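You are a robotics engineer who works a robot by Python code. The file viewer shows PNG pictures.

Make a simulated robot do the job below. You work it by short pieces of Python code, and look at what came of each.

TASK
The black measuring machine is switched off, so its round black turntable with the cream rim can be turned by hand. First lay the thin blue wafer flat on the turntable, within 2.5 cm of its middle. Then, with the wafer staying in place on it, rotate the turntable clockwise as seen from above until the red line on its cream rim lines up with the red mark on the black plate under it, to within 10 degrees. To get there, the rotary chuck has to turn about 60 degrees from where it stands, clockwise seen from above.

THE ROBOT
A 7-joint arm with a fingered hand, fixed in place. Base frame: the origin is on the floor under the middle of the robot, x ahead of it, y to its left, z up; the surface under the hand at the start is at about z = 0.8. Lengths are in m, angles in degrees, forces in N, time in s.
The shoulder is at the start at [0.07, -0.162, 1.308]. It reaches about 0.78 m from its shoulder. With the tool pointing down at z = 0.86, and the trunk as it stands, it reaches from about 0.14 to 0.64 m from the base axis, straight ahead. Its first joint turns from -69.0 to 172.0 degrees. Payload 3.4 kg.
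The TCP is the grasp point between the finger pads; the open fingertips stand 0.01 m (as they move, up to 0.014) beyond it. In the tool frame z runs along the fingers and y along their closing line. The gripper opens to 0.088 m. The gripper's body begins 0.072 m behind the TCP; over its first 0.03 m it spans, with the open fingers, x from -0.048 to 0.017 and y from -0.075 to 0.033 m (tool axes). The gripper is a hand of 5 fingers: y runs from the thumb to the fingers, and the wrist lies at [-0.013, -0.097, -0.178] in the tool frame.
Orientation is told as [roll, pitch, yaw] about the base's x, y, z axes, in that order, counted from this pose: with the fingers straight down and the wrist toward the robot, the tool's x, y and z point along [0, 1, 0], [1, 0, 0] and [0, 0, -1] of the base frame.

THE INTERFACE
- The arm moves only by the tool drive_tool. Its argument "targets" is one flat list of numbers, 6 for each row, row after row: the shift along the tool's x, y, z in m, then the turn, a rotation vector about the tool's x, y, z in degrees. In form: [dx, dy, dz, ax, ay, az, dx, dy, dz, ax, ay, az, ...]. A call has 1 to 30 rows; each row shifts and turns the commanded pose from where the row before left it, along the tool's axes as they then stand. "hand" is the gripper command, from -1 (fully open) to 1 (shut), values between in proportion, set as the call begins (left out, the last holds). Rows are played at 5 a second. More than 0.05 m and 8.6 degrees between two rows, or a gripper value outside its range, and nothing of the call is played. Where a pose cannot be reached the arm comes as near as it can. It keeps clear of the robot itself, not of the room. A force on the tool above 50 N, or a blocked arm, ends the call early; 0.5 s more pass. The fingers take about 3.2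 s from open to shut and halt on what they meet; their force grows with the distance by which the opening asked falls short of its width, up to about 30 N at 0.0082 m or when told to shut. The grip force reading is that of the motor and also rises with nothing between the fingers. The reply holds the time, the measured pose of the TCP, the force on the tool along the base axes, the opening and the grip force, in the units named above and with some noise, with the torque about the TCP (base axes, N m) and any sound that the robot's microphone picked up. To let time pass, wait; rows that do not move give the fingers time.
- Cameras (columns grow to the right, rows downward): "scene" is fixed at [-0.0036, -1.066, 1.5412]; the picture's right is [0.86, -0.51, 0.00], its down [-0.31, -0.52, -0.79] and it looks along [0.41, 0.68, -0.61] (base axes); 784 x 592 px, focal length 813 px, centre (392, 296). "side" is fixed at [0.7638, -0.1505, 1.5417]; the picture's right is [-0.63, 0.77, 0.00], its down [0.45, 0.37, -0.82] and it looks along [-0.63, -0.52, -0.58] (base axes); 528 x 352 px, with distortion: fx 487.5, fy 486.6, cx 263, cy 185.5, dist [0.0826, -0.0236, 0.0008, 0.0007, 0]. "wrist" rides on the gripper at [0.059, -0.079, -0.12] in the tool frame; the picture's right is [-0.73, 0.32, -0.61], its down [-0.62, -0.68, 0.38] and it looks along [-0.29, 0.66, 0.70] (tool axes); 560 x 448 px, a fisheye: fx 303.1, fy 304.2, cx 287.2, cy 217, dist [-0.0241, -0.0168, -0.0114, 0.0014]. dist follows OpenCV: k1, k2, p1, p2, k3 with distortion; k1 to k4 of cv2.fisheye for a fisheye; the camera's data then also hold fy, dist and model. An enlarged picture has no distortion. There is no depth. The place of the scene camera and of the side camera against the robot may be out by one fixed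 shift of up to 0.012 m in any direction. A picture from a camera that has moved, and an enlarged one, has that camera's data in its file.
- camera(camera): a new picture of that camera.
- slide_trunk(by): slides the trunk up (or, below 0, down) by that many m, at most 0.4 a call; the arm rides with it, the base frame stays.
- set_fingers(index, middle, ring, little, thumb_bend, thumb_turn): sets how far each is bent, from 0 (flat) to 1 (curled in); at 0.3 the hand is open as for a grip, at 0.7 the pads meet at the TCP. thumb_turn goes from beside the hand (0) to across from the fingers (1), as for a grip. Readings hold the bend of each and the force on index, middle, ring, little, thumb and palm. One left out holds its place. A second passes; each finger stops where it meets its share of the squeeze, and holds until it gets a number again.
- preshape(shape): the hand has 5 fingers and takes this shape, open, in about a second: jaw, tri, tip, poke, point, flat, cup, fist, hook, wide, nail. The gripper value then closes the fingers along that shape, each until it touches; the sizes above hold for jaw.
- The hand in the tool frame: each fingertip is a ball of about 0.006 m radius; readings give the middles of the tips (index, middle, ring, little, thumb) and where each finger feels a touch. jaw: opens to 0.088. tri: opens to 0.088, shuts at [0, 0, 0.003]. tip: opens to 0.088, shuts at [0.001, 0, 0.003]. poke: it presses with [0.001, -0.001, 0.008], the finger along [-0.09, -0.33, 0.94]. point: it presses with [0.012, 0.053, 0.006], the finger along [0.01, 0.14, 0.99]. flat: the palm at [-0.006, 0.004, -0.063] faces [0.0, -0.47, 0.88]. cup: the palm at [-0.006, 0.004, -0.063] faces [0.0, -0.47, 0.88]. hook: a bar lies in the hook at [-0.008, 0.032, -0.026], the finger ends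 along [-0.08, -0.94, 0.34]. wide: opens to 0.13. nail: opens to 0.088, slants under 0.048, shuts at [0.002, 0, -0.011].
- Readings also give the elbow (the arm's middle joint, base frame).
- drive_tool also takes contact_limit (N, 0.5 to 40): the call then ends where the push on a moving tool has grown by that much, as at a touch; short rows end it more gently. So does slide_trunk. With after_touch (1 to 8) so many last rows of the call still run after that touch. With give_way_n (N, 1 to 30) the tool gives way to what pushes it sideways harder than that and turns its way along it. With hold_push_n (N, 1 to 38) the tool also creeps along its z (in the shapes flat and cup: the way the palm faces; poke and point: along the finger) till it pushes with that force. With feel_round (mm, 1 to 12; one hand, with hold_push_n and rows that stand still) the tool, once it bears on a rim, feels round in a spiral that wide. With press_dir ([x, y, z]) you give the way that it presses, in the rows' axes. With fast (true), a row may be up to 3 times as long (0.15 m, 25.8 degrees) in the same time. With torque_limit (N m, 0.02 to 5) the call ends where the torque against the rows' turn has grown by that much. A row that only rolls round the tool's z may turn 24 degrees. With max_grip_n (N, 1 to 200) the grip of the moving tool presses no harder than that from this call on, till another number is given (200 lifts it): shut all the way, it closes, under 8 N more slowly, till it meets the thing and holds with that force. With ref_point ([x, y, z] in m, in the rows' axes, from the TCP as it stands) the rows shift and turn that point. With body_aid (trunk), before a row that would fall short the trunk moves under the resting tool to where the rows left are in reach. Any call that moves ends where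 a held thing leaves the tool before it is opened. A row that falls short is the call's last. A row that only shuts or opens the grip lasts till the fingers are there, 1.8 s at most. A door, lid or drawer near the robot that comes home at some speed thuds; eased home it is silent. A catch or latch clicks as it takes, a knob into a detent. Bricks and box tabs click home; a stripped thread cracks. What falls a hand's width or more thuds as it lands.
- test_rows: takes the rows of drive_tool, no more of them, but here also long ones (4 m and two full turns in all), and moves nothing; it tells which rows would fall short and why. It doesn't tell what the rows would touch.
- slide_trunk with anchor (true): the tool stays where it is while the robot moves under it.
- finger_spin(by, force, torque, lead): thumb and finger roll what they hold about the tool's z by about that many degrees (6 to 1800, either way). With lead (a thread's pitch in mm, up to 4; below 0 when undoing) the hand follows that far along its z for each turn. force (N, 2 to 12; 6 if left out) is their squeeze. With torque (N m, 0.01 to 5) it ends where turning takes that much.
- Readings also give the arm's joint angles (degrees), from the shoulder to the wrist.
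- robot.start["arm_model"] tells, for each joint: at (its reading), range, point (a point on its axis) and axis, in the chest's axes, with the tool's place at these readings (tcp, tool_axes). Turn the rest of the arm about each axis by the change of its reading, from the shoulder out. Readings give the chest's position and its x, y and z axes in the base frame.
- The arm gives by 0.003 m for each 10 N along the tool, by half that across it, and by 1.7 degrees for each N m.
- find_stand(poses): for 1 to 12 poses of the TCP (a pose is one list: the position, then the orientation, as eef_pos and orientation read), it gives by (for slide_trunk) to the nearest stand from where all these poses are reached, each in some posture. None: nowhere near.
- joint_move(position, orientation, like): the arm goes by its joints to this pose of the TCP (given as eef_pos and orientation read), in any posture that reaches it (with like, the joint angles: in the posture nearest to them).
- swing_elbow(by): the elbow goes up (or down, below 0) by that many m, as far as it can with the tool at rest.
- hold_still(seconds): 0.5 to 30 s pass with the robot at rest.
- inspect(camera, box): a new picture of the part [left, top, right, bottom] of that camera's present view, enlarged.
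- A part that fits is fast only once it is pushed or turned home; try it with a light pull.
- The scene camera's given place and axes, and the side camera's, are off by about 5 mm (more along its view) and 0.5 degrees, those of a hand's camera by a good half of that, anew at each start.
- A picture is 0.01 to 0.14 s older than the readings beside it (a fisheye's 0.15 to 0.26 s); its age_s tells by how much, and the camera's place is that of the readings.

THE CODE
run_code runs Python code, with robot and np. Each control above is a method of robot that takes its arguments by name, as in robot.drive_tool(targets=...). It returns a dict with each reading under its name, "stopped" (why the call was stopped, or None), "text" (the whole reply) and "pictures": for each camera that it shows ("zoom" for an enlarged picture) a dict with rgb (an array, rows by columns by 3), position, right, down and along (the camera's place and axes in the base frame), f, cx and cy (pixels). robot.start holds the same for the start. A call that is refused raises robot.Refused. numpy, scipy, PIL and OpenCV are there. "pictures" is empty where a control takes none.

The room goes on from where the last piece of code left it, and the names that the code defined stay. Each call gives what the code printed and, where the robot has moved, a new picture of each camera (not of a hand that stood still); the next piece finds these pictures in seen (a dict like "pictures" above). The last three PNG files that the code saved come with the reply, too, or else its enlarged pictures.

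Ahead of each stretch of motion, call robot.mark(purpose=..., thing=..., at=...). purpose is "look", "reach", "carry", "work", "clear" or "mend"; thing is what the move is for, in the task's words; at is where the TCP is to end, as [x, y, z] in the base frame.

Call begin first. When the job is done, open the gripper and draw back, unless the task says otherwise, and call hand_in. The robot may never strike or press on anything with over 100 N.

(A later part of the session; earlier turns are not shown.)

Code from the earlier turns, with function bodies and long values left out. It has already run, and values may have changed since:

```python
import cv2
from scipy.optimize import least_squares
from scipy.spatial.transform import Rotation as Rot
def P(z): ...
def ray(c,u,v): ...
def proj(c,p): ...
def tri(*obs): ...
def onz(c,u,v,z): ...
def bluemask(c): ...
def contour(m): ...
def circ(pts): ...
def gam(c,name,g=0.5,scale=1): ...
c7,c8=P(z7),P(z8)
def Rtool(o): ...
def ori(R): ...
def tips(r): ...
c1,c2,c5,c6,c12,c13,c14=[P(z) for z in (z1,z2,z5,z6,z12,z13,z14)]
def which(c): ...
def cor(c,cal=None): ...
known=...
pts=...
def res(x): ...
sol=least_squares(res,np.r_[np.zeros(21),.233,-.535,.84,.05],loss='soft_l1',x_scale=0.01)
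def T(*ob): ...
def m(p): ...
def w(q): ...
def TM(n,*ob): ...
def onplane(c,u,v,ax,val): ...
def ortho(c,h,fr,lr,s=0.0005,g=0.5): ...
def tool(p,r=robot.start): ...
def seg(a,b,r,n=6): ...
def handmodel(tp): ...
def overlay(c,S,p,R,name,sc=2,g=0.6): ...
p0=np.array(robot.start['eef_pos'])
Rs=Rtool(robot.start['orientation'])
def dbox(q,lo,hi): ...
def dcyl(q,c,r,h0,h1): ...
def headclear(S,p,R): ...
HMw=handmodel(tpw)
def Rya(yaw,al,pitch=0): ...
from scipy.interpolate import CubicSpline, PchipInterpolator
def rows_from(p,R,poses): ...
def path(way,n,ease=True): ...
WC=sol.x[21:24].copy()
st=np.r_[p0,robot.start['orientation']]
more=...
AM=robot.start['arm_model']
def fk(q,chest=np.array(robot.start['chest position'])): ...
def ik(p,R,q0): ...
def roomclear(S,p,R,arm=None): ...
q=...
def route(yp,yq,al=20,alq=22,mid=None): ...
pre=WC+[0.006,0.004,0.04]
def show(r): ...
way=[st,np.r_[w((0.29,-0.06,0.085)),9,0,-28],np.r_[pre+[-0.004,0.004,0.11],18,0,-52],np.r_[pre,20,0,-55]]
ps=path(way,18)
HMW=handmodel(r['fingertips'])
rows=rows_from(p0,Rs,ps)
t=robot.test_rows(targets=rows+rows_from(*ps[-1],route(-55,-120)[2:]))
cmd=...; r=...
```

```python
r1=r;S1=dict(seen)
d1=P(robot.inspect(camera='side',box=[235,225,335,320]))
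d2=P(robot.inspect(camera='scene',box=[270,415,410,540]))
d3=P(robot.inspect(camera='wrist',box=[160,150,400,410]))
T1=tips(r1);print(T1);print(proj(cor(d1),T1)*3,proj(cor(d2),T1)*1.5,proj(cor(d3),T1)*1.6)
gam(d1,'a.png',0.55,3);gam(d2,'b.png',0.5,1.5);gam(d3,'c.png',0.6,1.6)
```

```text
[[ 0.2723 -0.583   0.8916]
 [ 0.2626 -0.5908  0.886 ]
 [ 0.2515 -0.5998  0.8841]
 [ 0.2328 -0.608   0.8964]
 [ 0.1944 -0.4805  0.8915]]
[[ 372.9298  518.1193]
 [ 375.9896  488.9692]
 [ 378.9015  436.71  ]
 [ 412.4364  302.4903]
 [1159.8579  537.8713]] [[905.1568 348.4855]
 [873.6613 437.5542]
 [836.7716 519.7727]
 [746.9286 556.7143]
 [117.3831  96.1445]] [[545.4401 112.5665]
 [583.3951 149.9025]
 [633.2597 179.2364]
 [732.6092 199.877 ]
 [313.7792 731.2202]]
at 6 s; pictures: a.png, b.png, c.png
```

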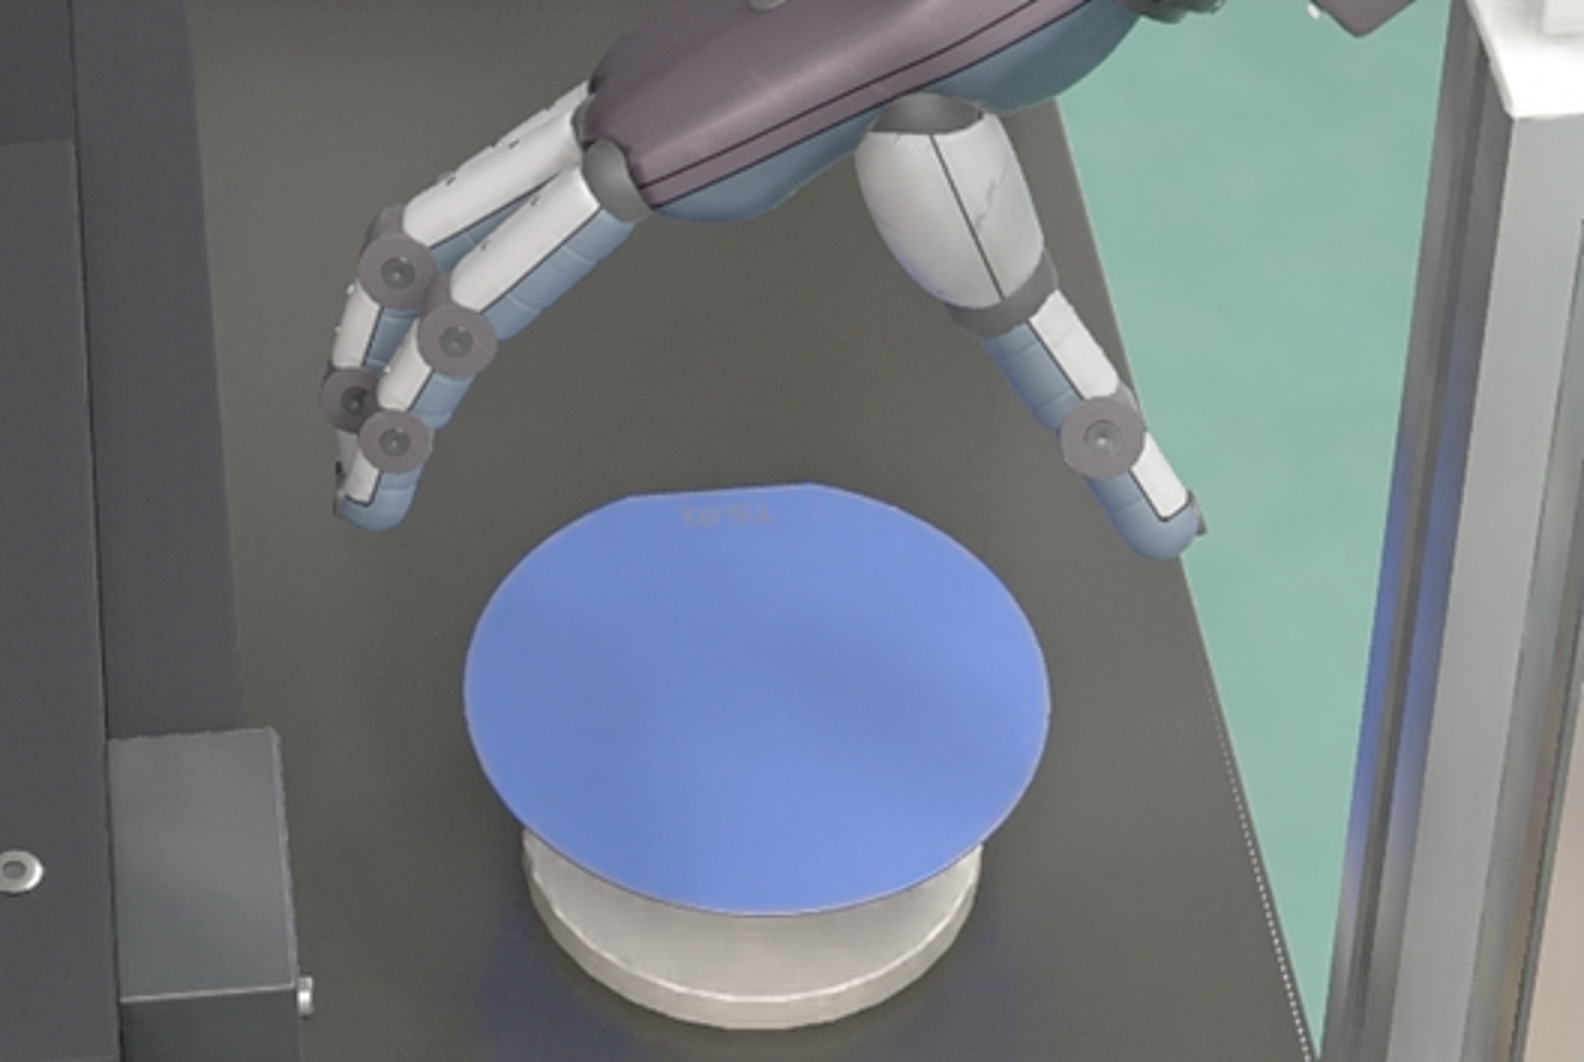

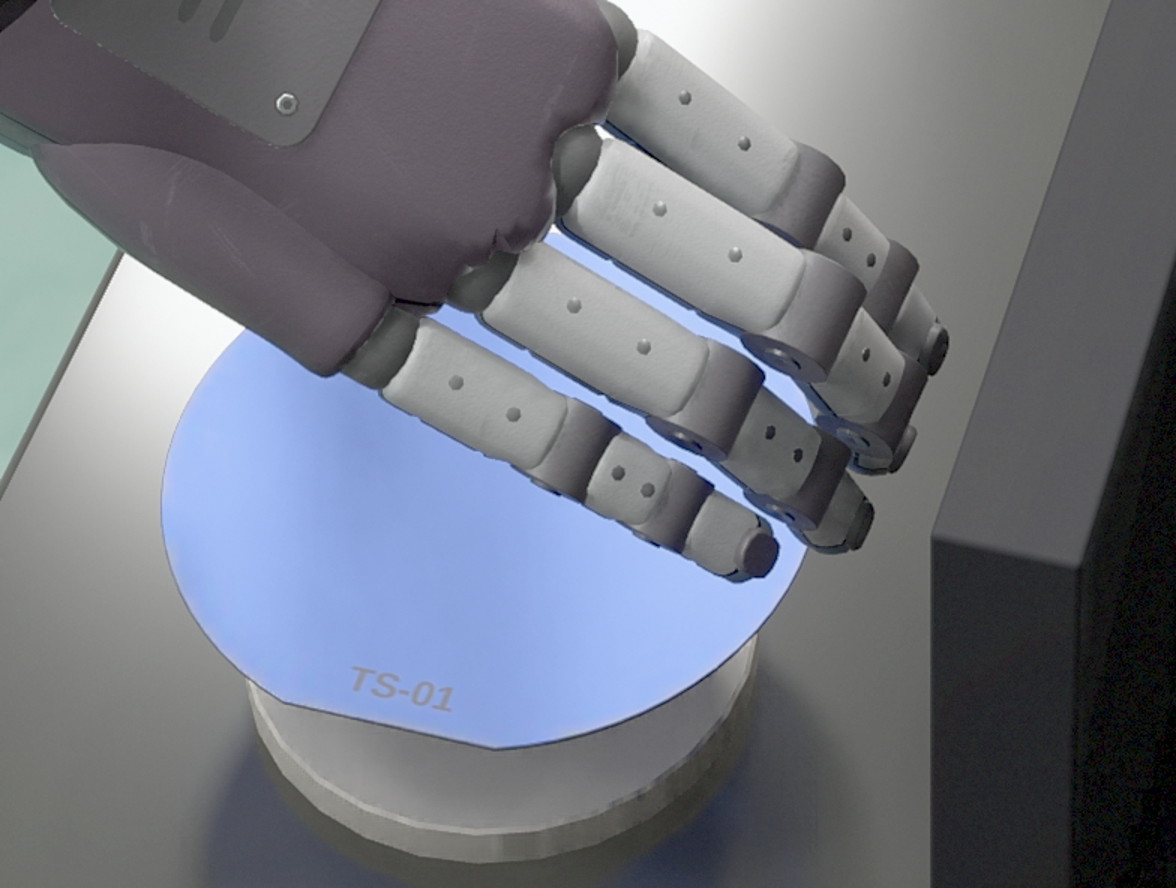

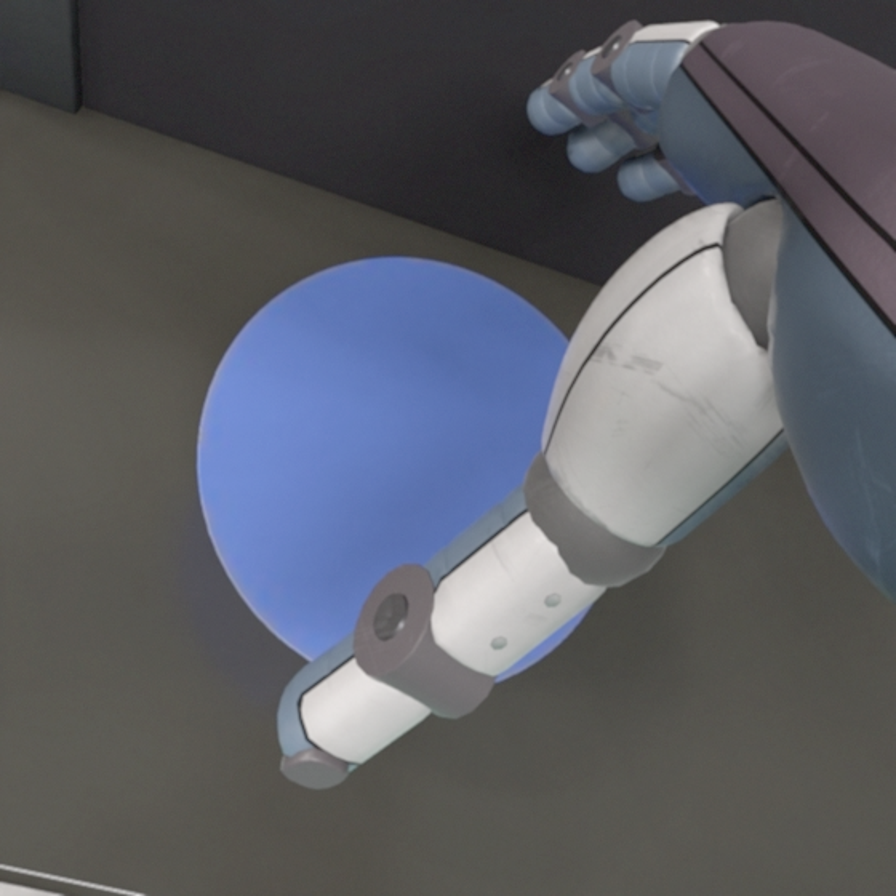

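```python
known1=[(d1,377/3,497/3,T1[0]),(d1,1158/3,520/3,T1[4]),(d2,832/1.5,519/1.5,T1[2]),(d2,741/1.5,549/1.5,T1[3]),(d2,872/1.5,439/1.5,T1[1]),
 (d3,551/1.6,110/1.6,T1[0]),(d3,590/1.6,147/1.6,T1[1]),(d3,638/1.6,179/1.6,T1[2]),(d3,322/1.6,722/1.6,T1[4])]
def wafer_edge(c,cen,n=90,span=14,rad=0.05):
    im=c['rgb'].astype(np.float32);B=im[...,2]-0.5*(im[...,0]+im[...,1])
    a=np.linspace(0,2*np.pi,n,endpoint=False);cc=cor(c)
    uv=proj(cc,cen+rad*np.stack([np.cos(a),np.sin(a),0*a],1));u0=proj(cc,cen)[0];out=[]
    for p in uv:
        d=(p-u0)/np.linalg.norm(p-u0);s=np.arange(-span,span,0.25);q=(p+s[:,None]*d).astype(np.float32)
        b=cv2.remap(B,q[None,:,0],q[None,:,1],cv2.INTER_LINEAR)[0]
        hi,lo=b[:8].mean(),b[-8:].mean()
        if hi>55 and lo<15:
            k=np.argmax(b<(hi+lo)/2);out.append(q[k]-0.125*d)
    return np.array(out,float)
def keep(c,e,cen):
    q=np.array([onz(cor(c),u,v,cen[2]) for u,v in e]);x,_=circ(q);return e[abs(np.hypot(q[:,0]-x[0],q[:,1]-x[1])-x[2])<0.0005],x
cts=[]
for c in (c1,c2,c6,d3):
    e,x=keep(c,wafer_edge(c,WC,60),WC);cts.append((c,e));print(len(e),x)
def res(x):
    cal=x[:18].reshape(3,6).copy();sh=x[18:21];wv=x[21:25]
    r=list((cal[:2,:3]/0.005).ravel())+list((cal[:2,3:]/np.radians(.5)).ravel())+list(cal[2,:3]/0.003)+list(cal[2,3:]/np.radians(.3))+list(sh/0.006)
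    cal[:2,:3]+=sh
    for K,sg in ((known,0.0012),(known1,0.0006)):
        for c,u,v,p in K:
            o,d=ray(cor(c,cal),u,v);r+=list(np.cross(p-o,d)/sg)
    for ob in pts:
        ob=[(cor(c,cal),u,v) for c,u,v in ob];p,_=tri(*ob)
        for c,u,v in ob:
            o,d=ray(c,u,v);r+=list(np.cross(p-o,d)/0.0007)
    for c,ct in cts:
        cc=cor(c,cal);q=np.array([onz(cc,u,v,wv[2]) for u,v in ct])
        r+=list((np.hypot(q[:,0]-wv[0],q[:,1]-wv[1])-wv[3])/(0.003 if c is c6 else 0.0012))
    return np.array(r)
sol=least_squares(res,sol.x,loss='soft_l1',x_scale=0.01)
CAL=sol.x[:18].reshape(3,6).copy();CAL[:2,:3]+=sol.x[18:21]
print(CAL,sol.x[21:],sol.cost, np.sqrt(np.diag(np.linalg.inv(sol.jac.T@sol.jac)))[21:])
for c,u,v,p in known+known1:
    o,d=ray(cor(c),u,v);e=(p-o)-d*((p-o)@d);print(which(c),(e*1000).round(1))
PP=[T(*ob) for ob in pts]
print(circ(np.array([p[0] for p in PP[2:7]])),np.mean([p[0][2] for p in PP[2:7]]))
WC=sol.x[21:24].copy()
```

```text
54 [ 0.2262 -0.5379  0.0494]
54 [ 0.2263 -0.5381  0.0495]
54 [ 0.2263 -0.5378  0.0494]
36 [ 0.2275 -0.5363  0.0487]
[[-0.0032 -0.0023 -0.0104  0.0066 -0.0017 -0.0091]
 [-0.0083 -0.0016  0.0001 -0.0018  0.002  -0.0006]
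 [ 0.0001  0.0001 -0.0069 -0.0019  0.0001  0.0018]] [ 0.2279 -0.5365  0.8419  0.0496] 17.21696844120672 [0.0003 0.0004 0.0005 0.0001]
0 [-0.9  0.6  0.7]
0 [ 1.  -0.2  0.7]
0 [ 0.8 -0.4  0.1]
0 [-0.3  0.1 -0.1]
0 [-0.4 -0.1 -0.6]
1 [-0.1 -0.2  0.2]
1 [-0.  -0.8  0.5]
1 [-0.9  0.2  1.1]
1 [-0.1  0.6 -0.3]
1 [-0.1  0.1  0.1]
2 [ 1.5 -0.4  0.6]
2 [ 0.2 -1.   0.6]
2 [0.5 0.3 0.4]
1 [ 0.4 -0.3 -0.1]
1 [-0. -0.  0.]
0 [-0.1  0.2  0.1]
0 [-0.3 -0.5 -0.5]
0 [-0.4  0.6  0.3]
2 [ 0.   0.3 -0.3]
2 [ 0.1  0.5 -0.5]
2 [0.4 0.1 0.1]
2 [ 0.   0.2 -0. ]
(array([ 0.4702, -0.6682,  0.0928]), np.float64(0.00010604034289701803)) 1.0483624553375885
at 6 s; pictures: none, as the robot has not moved
```

```python
C=np.array([0.4702,-0.6682,1.0477])
TM('lens tip',(c7,315,422),(c8,616/2,529/2))
for n,ob in [('idx mcp',[(d1,618/3,180/3),(d2,600/1.5,50/1.5)]),('idx pip',[(d1,458/3,315/3),(d2,797/1.5,200/1.5)]),('mid pip',[(d1,400/3,245/3),(d2,810/1.5,320/1.5)]),('mid dip',[(d1,357/3,378/3),(d2,872/1.5,402/1.5)])]:
    p,e=T(*ob);print(n,tool(p,r1),e)
def grip_geom(tp,al,yaw,dm=0.0025,dt=0.003):
    tp=np.array(tp)
    f=lambda pt:((tp@Rtool([al,pt[0],yaw]).T)[1,2]+dm)-((tp@Rtool([al,pt[0],yaw]).T)[4,2]+dt)
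    pt=least_squares(lambda x:1000*f(x),[0.]).x[0];R=Rtool([al,pt,yaw]);q=tp@R.T
    mid=0.55*q[1]+0.45*q[2];u=(mid-q[4])*[1,1,0];u/=np.linalg.norm(u)
    cen=mid-u*0.0553;cen[2]=q[1,2]+dm
    return pt,R,R.T@cen,q-cen
tp=np.array([[0.005,0.0645,-0.007],[-0.0088,0.0645,-0.0056],[-0.0228,0.063,-0.0065],[-0.0374,0.0613,-0.027],[0,-0.047,0.002]])
HMg=handmodel(tp)
overlay(d1,handmodel(r1['fingertips']),np.array(r1['eef_pos']),Rtool(r1['orientation']),'a.png',2);overlay(d2,handmodel(r1['fingertips']),np.array(r1['eef_pos']),Rtool(r1['orientation']),'b.png',1.3)
G=[(f,l) for f in np.arange(-0.01,0.05,0.002) for l in np.arange(-0.03,0.04,0.002)];G.sort(key=lambda a:np.hypot(*a))
for al in (16,20,24,28):
    pt,R,ct,q=grip_geom(tp,al,-55);print(al,'pitch',pt,'cen',ct,'h',q[:,2],'rad',np.hypot(q[:,0],q[:,1]))
    out=[]
    for yaw in (-140,-130,-120,-110,-100,-90):
        R=Rtool([al,pt,yaw])
        for f,l in G:
            d=headclear(HMg,w((f,l,0.006-q[:,2].min()+0.002))-R@ct,R)
            if min(d.values())>0.005: break
        out.append('%d:(%.0f,%.0f)%s'%(yaw,1000*f,1000*l,min(d,key=d.get)[0]))
    print(out)
```

```text
lens tip [-0.0072 -0.0151  0.0646] [0.0003, 0.0003]
idx mcp [ 0.0103  0.0249 -0.0669] [0.0002, 0.0002]
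idx pip [ 0.0084  0.0509 -0.0411] [0.0008, 0.0008]
mid pip [-0.0088  0.0617 -0.0457] [0.0005, 0.0005]
mid dip [-0.0089  0.068  -0.0217] [0.0001, 0.0001]
16 pitch 2.2493574637776446 cen [-0.0067  0.009  -0.0053] h [ 0.0026 -0.0025 -0.0054  0.0103 -0.003 ] rad [0.0567 0.0554 0.0561 0.0635 0.0568]
['-140:(18,0)b', '-130:(18,-8)l', '-120:(20,-12)l', '-110:(20,-16)l', '-100:(20,-20)l', '-90:(20,-24)l']
20 pitch 1.865498238042316 cen [-0.0064  0.009  -0.0055] h [ 0.0035 -0.0025 -0.0064  0.0079 -0.003 ] rad [0.0565 0.0554 0.056  0.064  0.0568]
['-140:(12,-4)l', '-130:(16,0)l', '-120:(14,-12)l', '-110:(14,-16)l', '-100:(16,-18)l', '-90:(12,-24)l']
24 pitch 1.471123800867215 cen [-0.0061  0.0091 -0.0056] h [ 0.0044 -0.0025 -0.0073  0.0055 -0.003 ] rad [0.0564 0.0554 0.056  0.0643 0.0568]
['-140:(8,-4)l', '-130:(10,-6)l', '-120:(12,-8)l', '-110:(14,-10)l', '-100:(12,-16)l', '-90:(10,-20)l']
28 pitch 1.0681804685654699 cen [-0.0057  0.0091 -0.0056] h [ 0.0052 -0.0025 -0.0082  0.003  -0.003 ] rad [0.0562 0.0554 0.0559 0.0646 0.0568]
['-140:(4,-4)l', '-130:(8,0)l', '-120:(10,-4)l', '-110:(10,-10)l', '-100:(8,-14)l', '-90:(4,-18)l']
at 6 s; pictures: a.png, b.png
```

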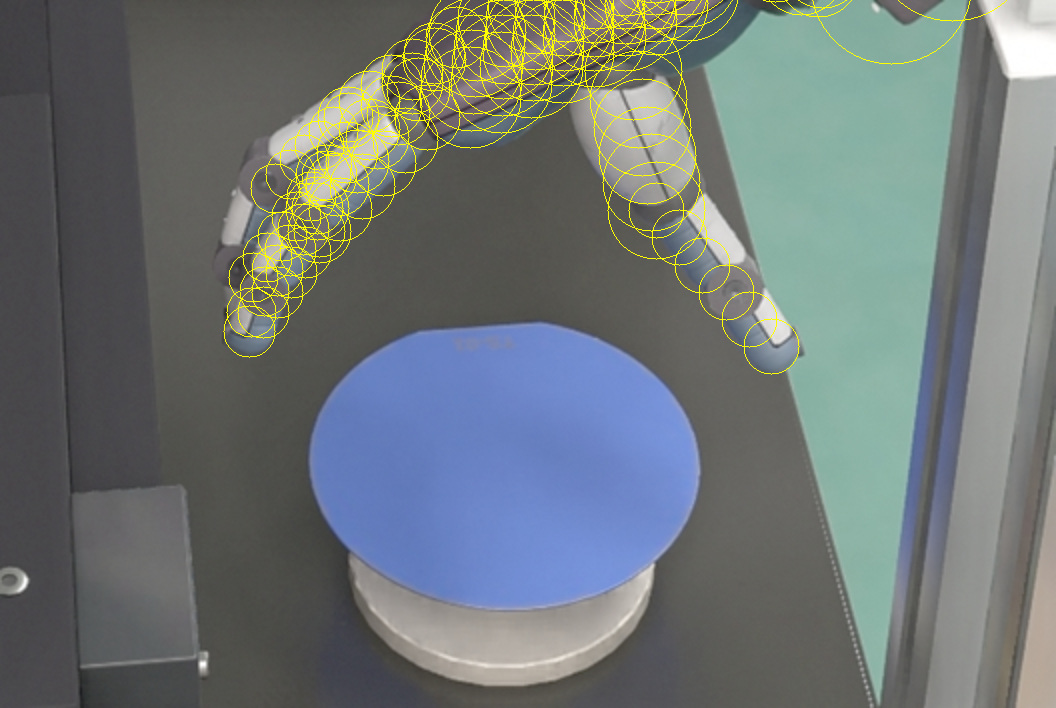

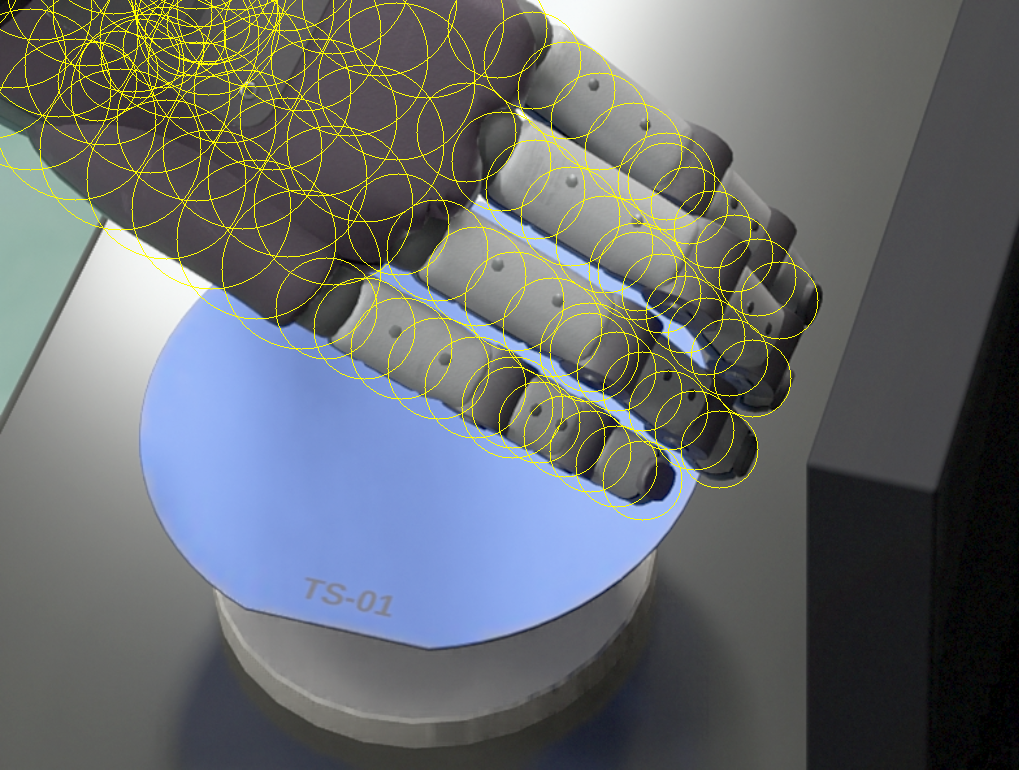

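```python
tp[2]=[-0.0228,0.063,-0.0075]
AL=22
pt,Rg,ct,q=grip_geom(tp,AL,-55,0.003,0.004);print(pt,ct,q)
yh=Rg[:,1]*[1,1,0];yh/=np.linalg.norm(yh)
pg=WC-[0,0,0.0004]-Rg@ct+yh*0.001
cur=np.r_[cmd[0],ori(cmd[1])]
print(cur,r1['eef_pos'],pg)
ps=path([cur,np.r_[pg+yh*0.003+[0,0,0.012],AL,pt,-55],np.r_[pg,AL,pt,-55]],7)
rows=rows_from(*cmd,ps)
Rq=Rtool([AL,pt,-130]);pq=w((0.012,-0.004,0.012))-Rq@ct
t=robot.test_rows(targets=rows+rows_from(*ps[-1],[(w((0.26,-0.07,0.0)),Rtool([AL,pt,-55])),(w((0.13,-0.03,0.03)),Rtool([AL,pt,-95])),(w((0.06,0,0.02)),Rtool([AL,pt,-125])),(pq,Rq)]));print(t['text'])
if t['text'].startswith('every'):
    r=robot.drive_tool(targets=rows);show(r);cmd=ps[-1];r2=r
    q=tips(r)-WC;print(q[:,2],np.hypot(q[:,0],q[:,1]))
    e1=P(robot.inspect(camera='side',box=[240,250,328,320]));e2=P(robot.inspect(camera='scene',box=[265,435,400,540]));e3=P(robot.inspect(camera='wrist',box=[160,150,400,410]))
    gam(e1,'a.png',0.55,2);gam(e2,'b.png',0.5,1.2);gam(e3,'c.png',0.6,1.6)
```

```text
1.412712473497348 [-0.0061  0.0091 -0.0063] [[ 0.04   -0.0398  0.0035]
 [ 0.0299 -0.0467 -0.003 ]
 [ 0.0177 -0.0532 -0.0064]
 [-0.0001 -0.064   0.0062]
 [-0.0251  0.051  -0.004 ]]
[  0.2324  -0.5338   0.8846  20.       0.     -55.    ] [0.2337, -0.5323, 0.8839] [ 0.2297 -0.5252  0.8382]
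every row is in reach
fingertips at the last pose, as now bent (base frame): [[0.432, -0.71, 1.063], [0.421, -0.703, 1.057], [0.411, -0.693, 1.054], [0.398, -0.678, 1.066], [0.511, -0.608, 1.064]]
t: 7.5
eef_pos: [0.2299, -0.524, 0.8372]
orientation: [21.8, 1.5, -55.1]
ft_force: [-0.1, 0.0, -0.2]
wrist_torque: [-0.05, 0.02, -0.01]
opening: 0.1162
grasp_force: 0.0
shape: wide
bend: [0.19, 0.2, 0.18, 0.09, 0.0, 1.0]
finger forces: [0.1, 0.1, 0.0, 0.0, 0.0, 0.0]
fingertips: [[0.0049, 0.0637, -0.0067], [-0.0087, 0.0645, -0.0056], [-0.0227, 0.0654, -0.0087], [-0.0374, 0.0613, -0.0271], [0.0004, -0.065, -0.0077]]
joint angles: [137.4, 145.3, -146.6, 87.6, 54.1, -28.1, 29.6]
elbow: [-0.0771, -0.352, 1.1122]
joints allow a turn about the tool's z of: [60.0, 0.0]
trunk travel left (down, up): [-0.794, 0.146]
chest position: [-0.0013, -0.0028, 1.3089]
chest axes: [[1.0, 0.0, 0.0009], [0.0, 1.0, 0.0023], [-0.0009, -0.0023, 1.0]]
m tcp [ 0.2719 -0.068  -0.2105] m elbow [ 0.6106 -0.1634  0.0645]
[ 0.0017 -0.0044 -0.0068  0.0049  0.0043] [0.0559 0.0555 0.0584 0.0636 0.0741]
at 7 s; pictures: scene, wrist, side, a.png, b.png, c.png
```

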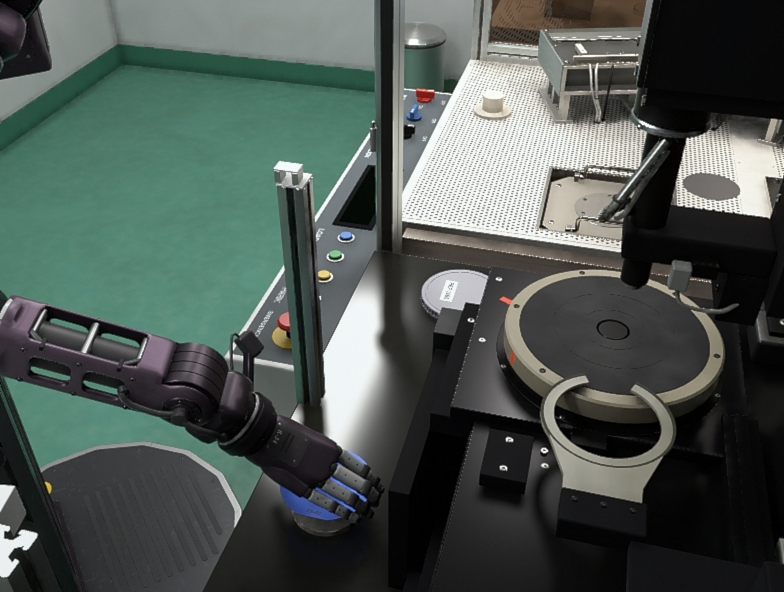

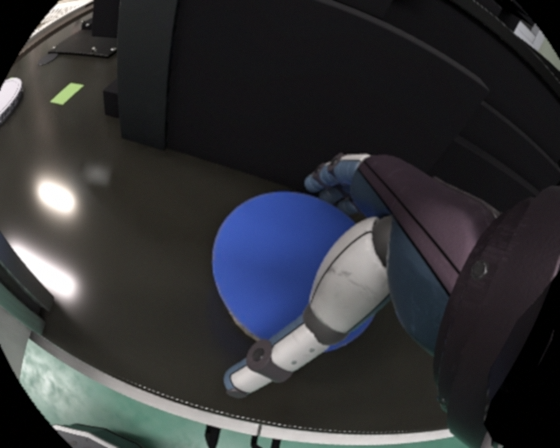

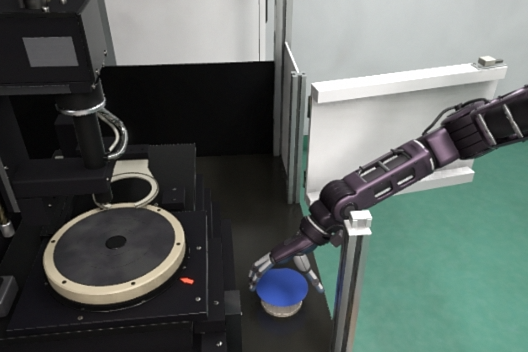

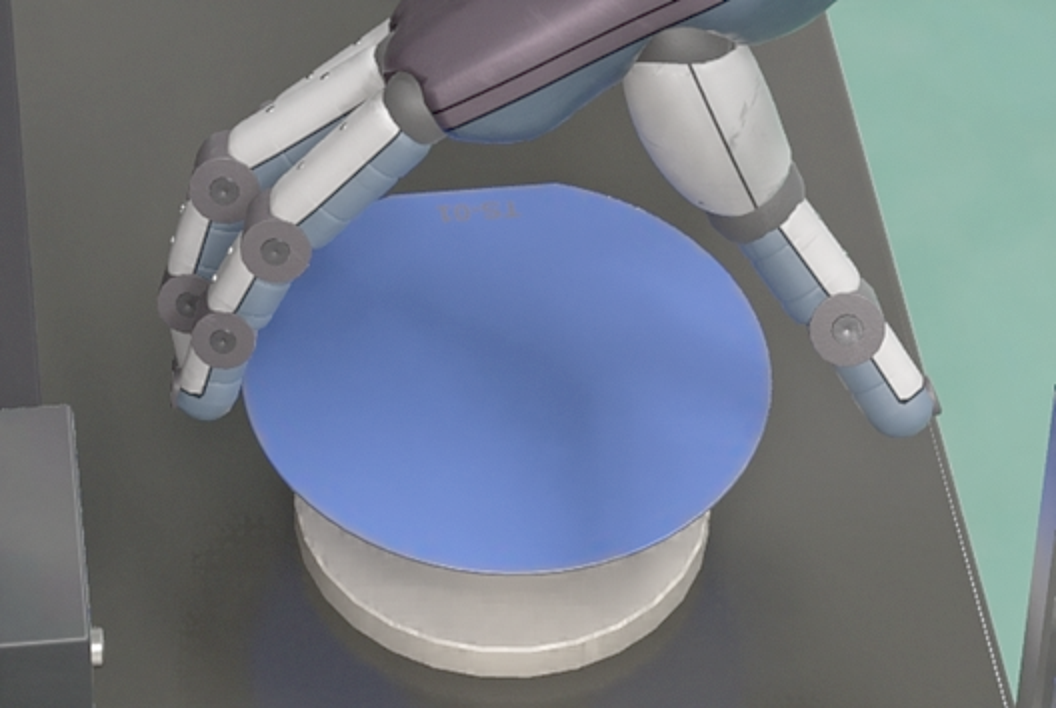

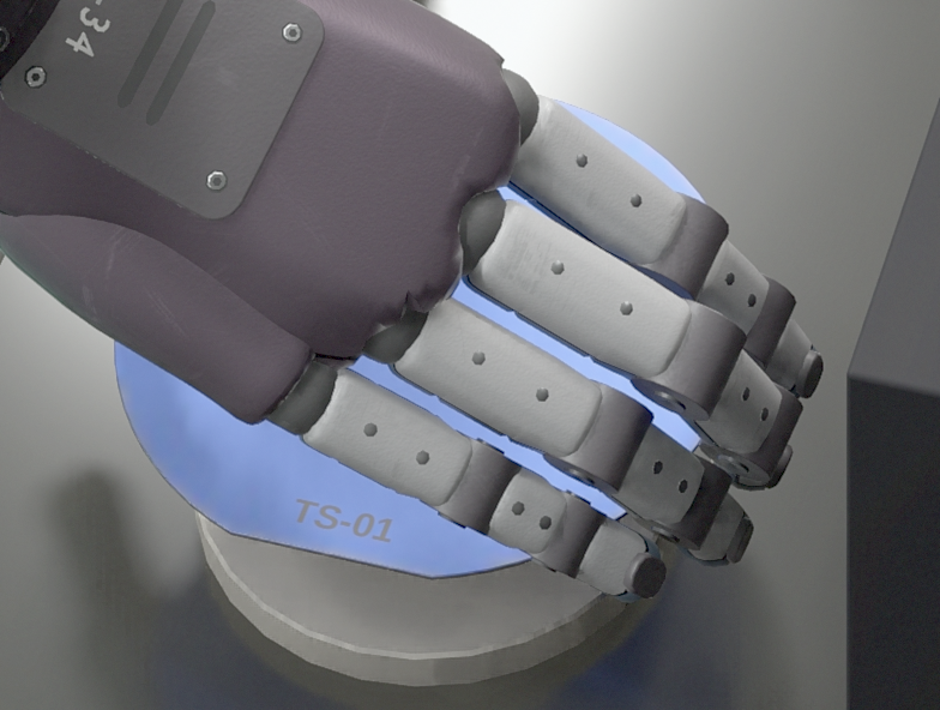

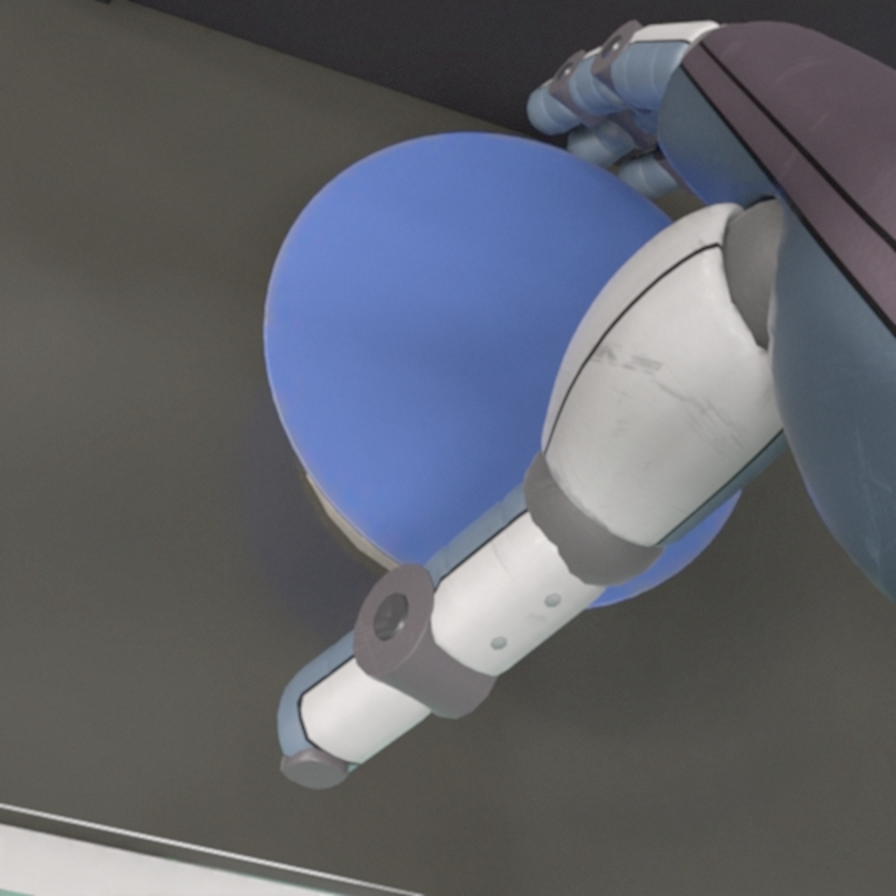

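```python
r=robot.set_fingers(ring=0.2,thumb_bend=0.3);show(r)
q=tips(r)-WC;print(q[:,2],np.hypot(q[:,0],q[:,1]))
def wafer_fit(cs,cen,span=14):
    E=[(cor(c),wafer_edge(c,cen,90,span)) for c in cs]
    RR=[(c['position'],np.array([ray(c,u,v)[1] for u,v in e])) for c,e in E if len(e)]
    def f(x):
        n=np.array([x[3],x[4],1.]);n/=np.linalg.norm(n);out=[]
        for o,d in RR:
            q=o+d*(((x[:3]-o)@n)/(d@n))[:,None];out+=list(np.linalg.norm(q-x[:3],axis=1)-0.0496)
        return out
    s=least_squares(f,np.r_[cen,0,0],loss='cauchy',f_scale=0.0003,x_scale=[.001]*3+[.02]*2)
    return s.x[:3],np.degrees(s.x[3:]),[len(e) for c,e in E],np.median(abs(s.fun))
def look3():
    e1=P(robot.inspect(camera='side',box=[240,245,328,320]));e2=P(robot.inspect(camera='scene',box=[265,425,400,540]));e3=P(robot.inspect(camera='wrist',box=[190,160,400,390]))
    gam(e1,'a.png',0.55,2);gam(e3,'c.png',0.6,1.6);return e1,e2,e3
es=look3();print(wafer_fit(es,WC))
```

```text
t: 8.8
eef_pos: [0.2307, -0.5255, 0.8383]
orientation: [21.8, 1.5, -55.1]
ft_force: [0.0, 0.2, 1.6]
mean force: [0.05, -0.09, 0.0]
wrist_torque: [-0.02, -0.04, -0.02]
opening: 0.0992
grasp_force: 1.0
shape: fingers
bend: [0.19, 0.2, 0.2, 0.09, 0.33, 1.0]
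finger forces: [0.1, 0.0, 0.3, 0.0, 0.4, 0.2]
fingertips: [[0.0049, 0.0637, -0.0067], [-0.0087, 0.0645, -0.0056], [-0.025, 0.0622, -0.0056], [-0.0374, 0.0613, -0.0271], [-0.0142, -0.0482, -0.0001]]
touch: [-, -, [-0.0235, 0.0563, -0.0119], -, [-0.012, -0.0414, -0.0062]]
joint angles: [137.2, 145.2, -146.5, 87.7, 54.1, -28.2, 29.7]
elbow: [-0.0783, -0.3514, 1.1118]
trunk travel left (down, up): [-0.794, 0.146]
chest position: [-0.0013, -0.0029, 1.3088]
chest axes: [[1.0, 0.0, 0.0009], [0.0, 1.0, 0.0024], [-0.0009, -0.0024, 1.0]]
m tcp [ 0.2703 -0.0684 -0.2094] m elbow [ 0.6119 -0.1638  0.0641]
[ 0.0028 -0.0033 -0.0093  0.006  -0.0075] [0.0575 0.0571 0.0572 0.0651 0.0559]
(array([ 0.2278, -0.5365,  0.8416]), array([ 0.4406, -1.54  ]), [72, 33, 54], np.float64(0.0003781643139432467))
at 9 s; pictures: scene, wrist, side, a.png, c.png
```

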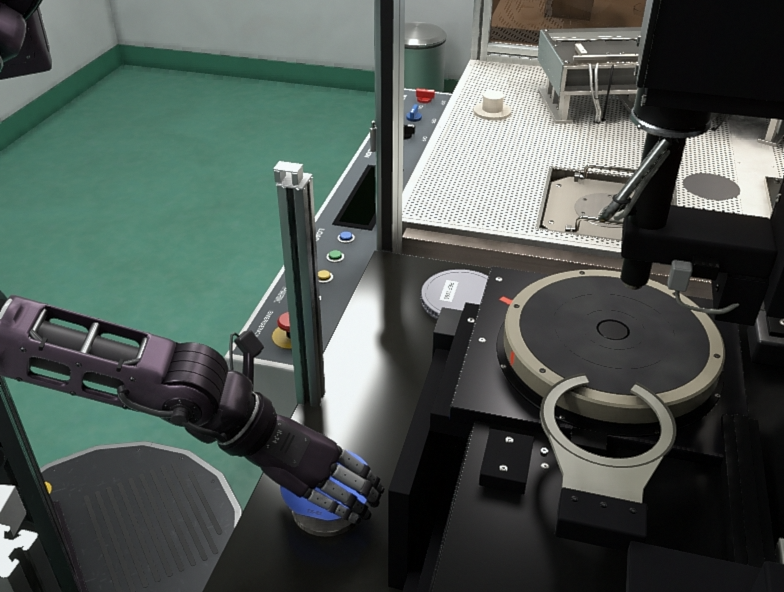

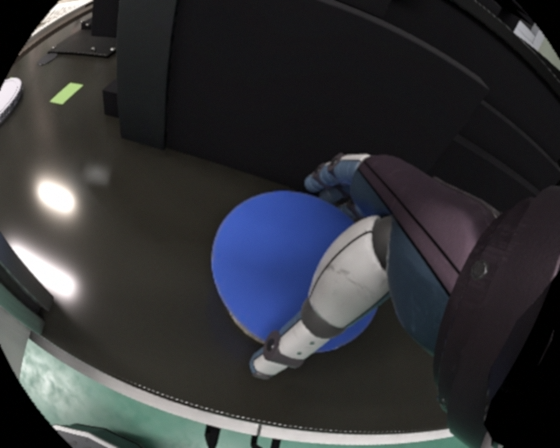

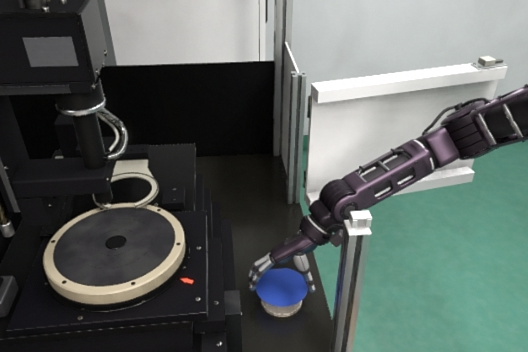

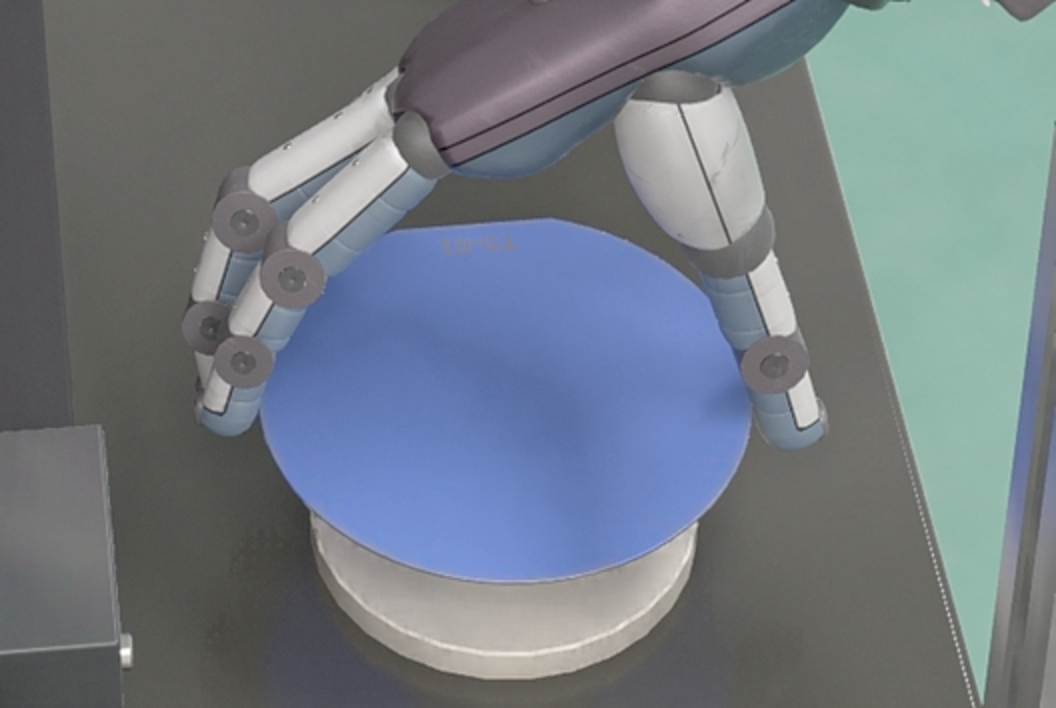

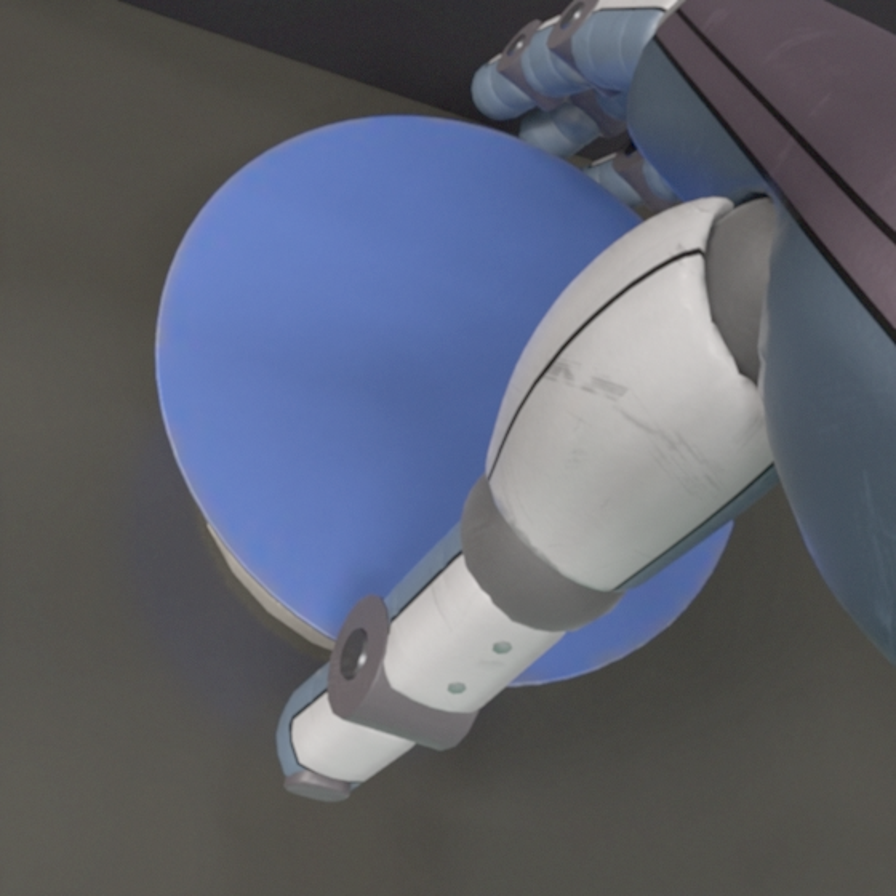

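```python
r=robot.set_fingers(middle=0.21,thumb_bend=0.325);show(r)
q=tips(r)-WC;print(q[:,2],np.hypot(q[:,0],q[:,1]))
es=look3();print(wafer_fit(es,WC))
```

```text
t: 10.1
eef_pos: [0.2306, -0.5256, 0.8384]
orientation: [21.8, 1.4, -55.1]
ft_force: [0.7, 0.5, 0.9]
mean force: [0.07, -0.12, 0.47]
wrist_torque: [0.0, 0.01, -0.01]
opening: 0.1002
grasp_force: 1.1
shape: fingers
bend: [0.19, 0.22, 0.2, 0.09, 0.26, 1.0]
finger forces: [0.1, 0.5, 0.5, 0.0, 1.1, 0.0]
fingertips: [[0.0049, 0.0637, -0.0067], [-0.009, 0.0616, -0.0033], [-0.0251, 0.0628, -0.0035], [-0.0374, 0.0613, -0.0271], [-0.0139, -0.0489, -0.0004]]
touch: [-, [-0.0091, 0.0578, -0.0068], [-0.0238, 0.0548, -0.0128], -, [-0.0132, -0.0413, -0.0059]]
joint angles: [137.2, 145.3, -146.5, 87.8, 54.0, -28.2, 29.8]
elbow: [-0.0783, -0.3514, 1.1118]
trunk travel left (down, up): [-0.794, 0.146]
chest position: [-0.0014, -0.0028, 1.3088]
chest axes: [[1.0, 0.0, 0.0009], [0.0, 1.0, 0.0023], [-0.0009, -0.0023, 1.0]]
m tcp [ 0.2703 -0.0686 -0.2093] m elbow [ 0.6119 -0.1638  0.0641]
[ 0.003  -0.0053 -0.0111  0.0063 -0.0071] [0.0575 0.0542 0.0576 0.0652 0.0566]
(array([ 0.2268, -0.5369,  0.8404]), array([ 0.0164, -0.2125]), [75, 30, 53], np.float64(0.00023440978825378656))
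at 10 s; pictures: scene, wrist, side, a.png, c.png
```

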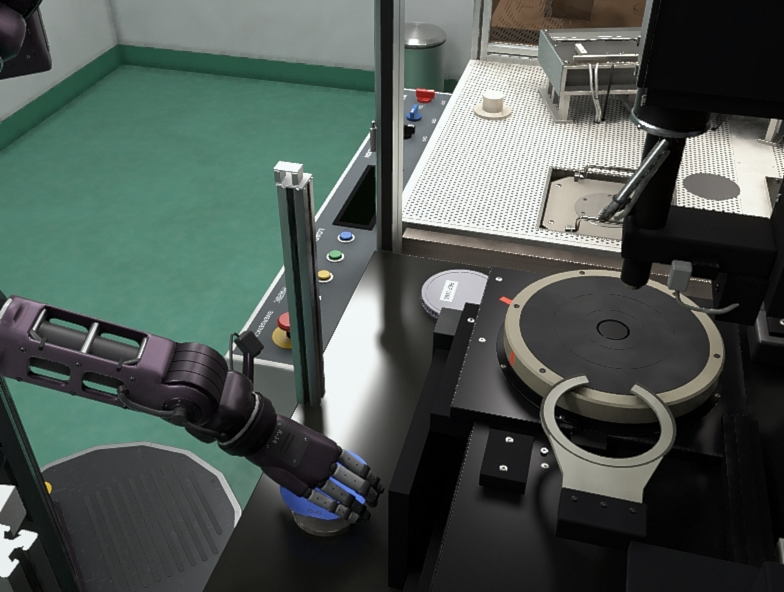

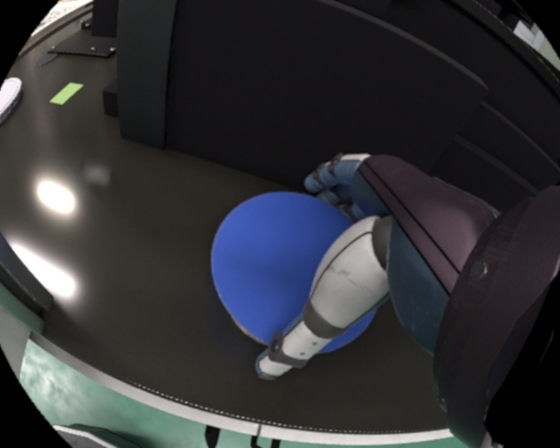

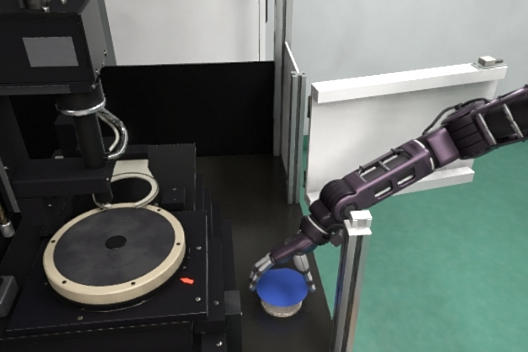

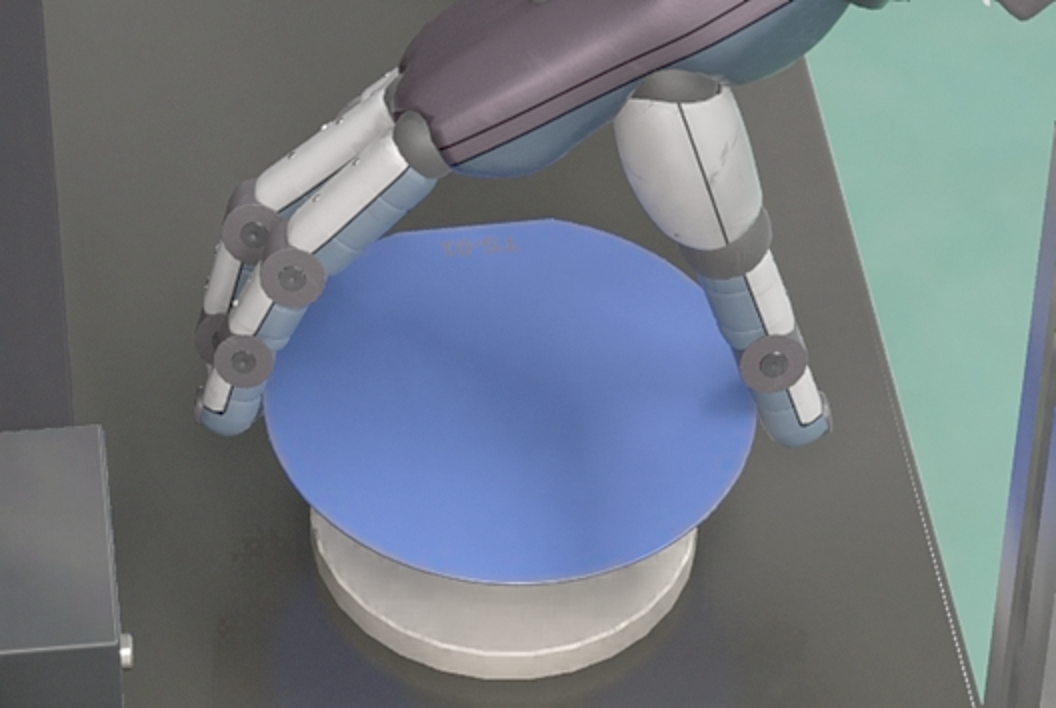

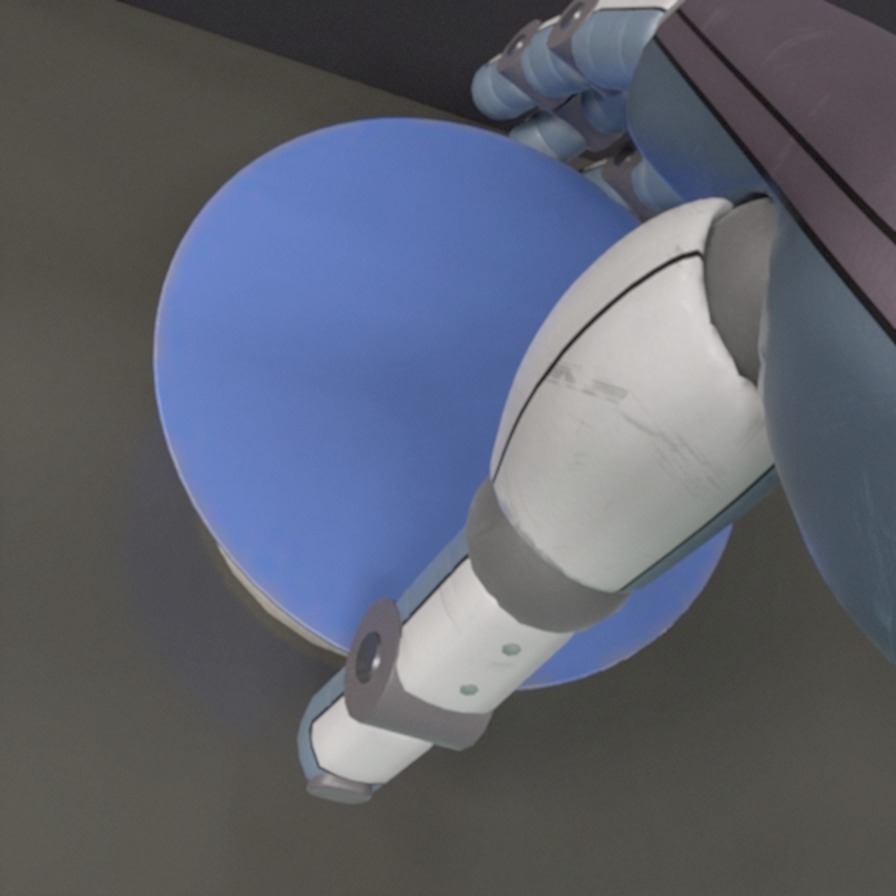

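```python
robot.mark(purpose='carry',thing='thin blue wafer',at=[float(a) for a in pq])
ps=[(cmd[0]+[0,0,h],cmd[1]) for h in (0.002,0.005,0.008,0.010)]
r=robot.drive_tool(targets=rows_from(*cmd,ps));show(r);cmd=ps[-1]
es=look3();wf=wafer_fit(es,WC+[0,0,0.009],24);print(wf,tool(wf[0],r))
```

```text
t: 11.1
eef_pos: [0.2302, -0.5255, 0.8461]
orientation: [21.8, 1.5, -55.2]
ft_force: [0.2, -0.1, -0.2]
wrist_torque: [0.0, 0.0, 0.01]
opening: 0.1003
grasp_force: 0.2
shape: fingers
bend: [0.19, 0.23, 0.2, 0.09, 0.22, 1.0]
finger forces: [0.1, 0.2, 0.0, 0.0, 0.1, 0.0]
fingertips: [[0.0049, 0.0637, -0.0067], [-0.0091, 0.0611, -0.0002], [-0.0251, 0.0615, -0.0047], [-0.0374, 0.0613, -0.0271], [-0.0151, -0.0504, -0.0009]]
joint angles: [136.3, 145.2, -145.3, 89.5, 53.5, -29.4, 30.9]
elbow: [-0.0783, -0.3526, 1.1177]
joints allow a turn about the tool's z of: [60.0, 0.0]
trunk travel left (down, up): [-0.795, 0.145]
chest position: [-0.0014, -0.0028, 1.3088]
chest axes: [[1.0, 0.0, 0.0009], [0.0, 1.0, 0.0023], [-0.0009, -0.0023, 1.0]]
stopped in row 4: the held thing left the tool; the commanded pose is now the measured one
m tcp [ 0.2706 -0.0688 -0.2016] m elbow [ 0.611  -0.1647  0.07  ]
(array([ 0.226 , -0.5342,  0.8426]), array([-1.5258,  1.8379]), [81, 15, 50], np.float64(0.00023340513915021815)) [-0.009   0.0048  0.    ]
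at 11 s; pictures: scene, wrist, side, a.png, c.png
```

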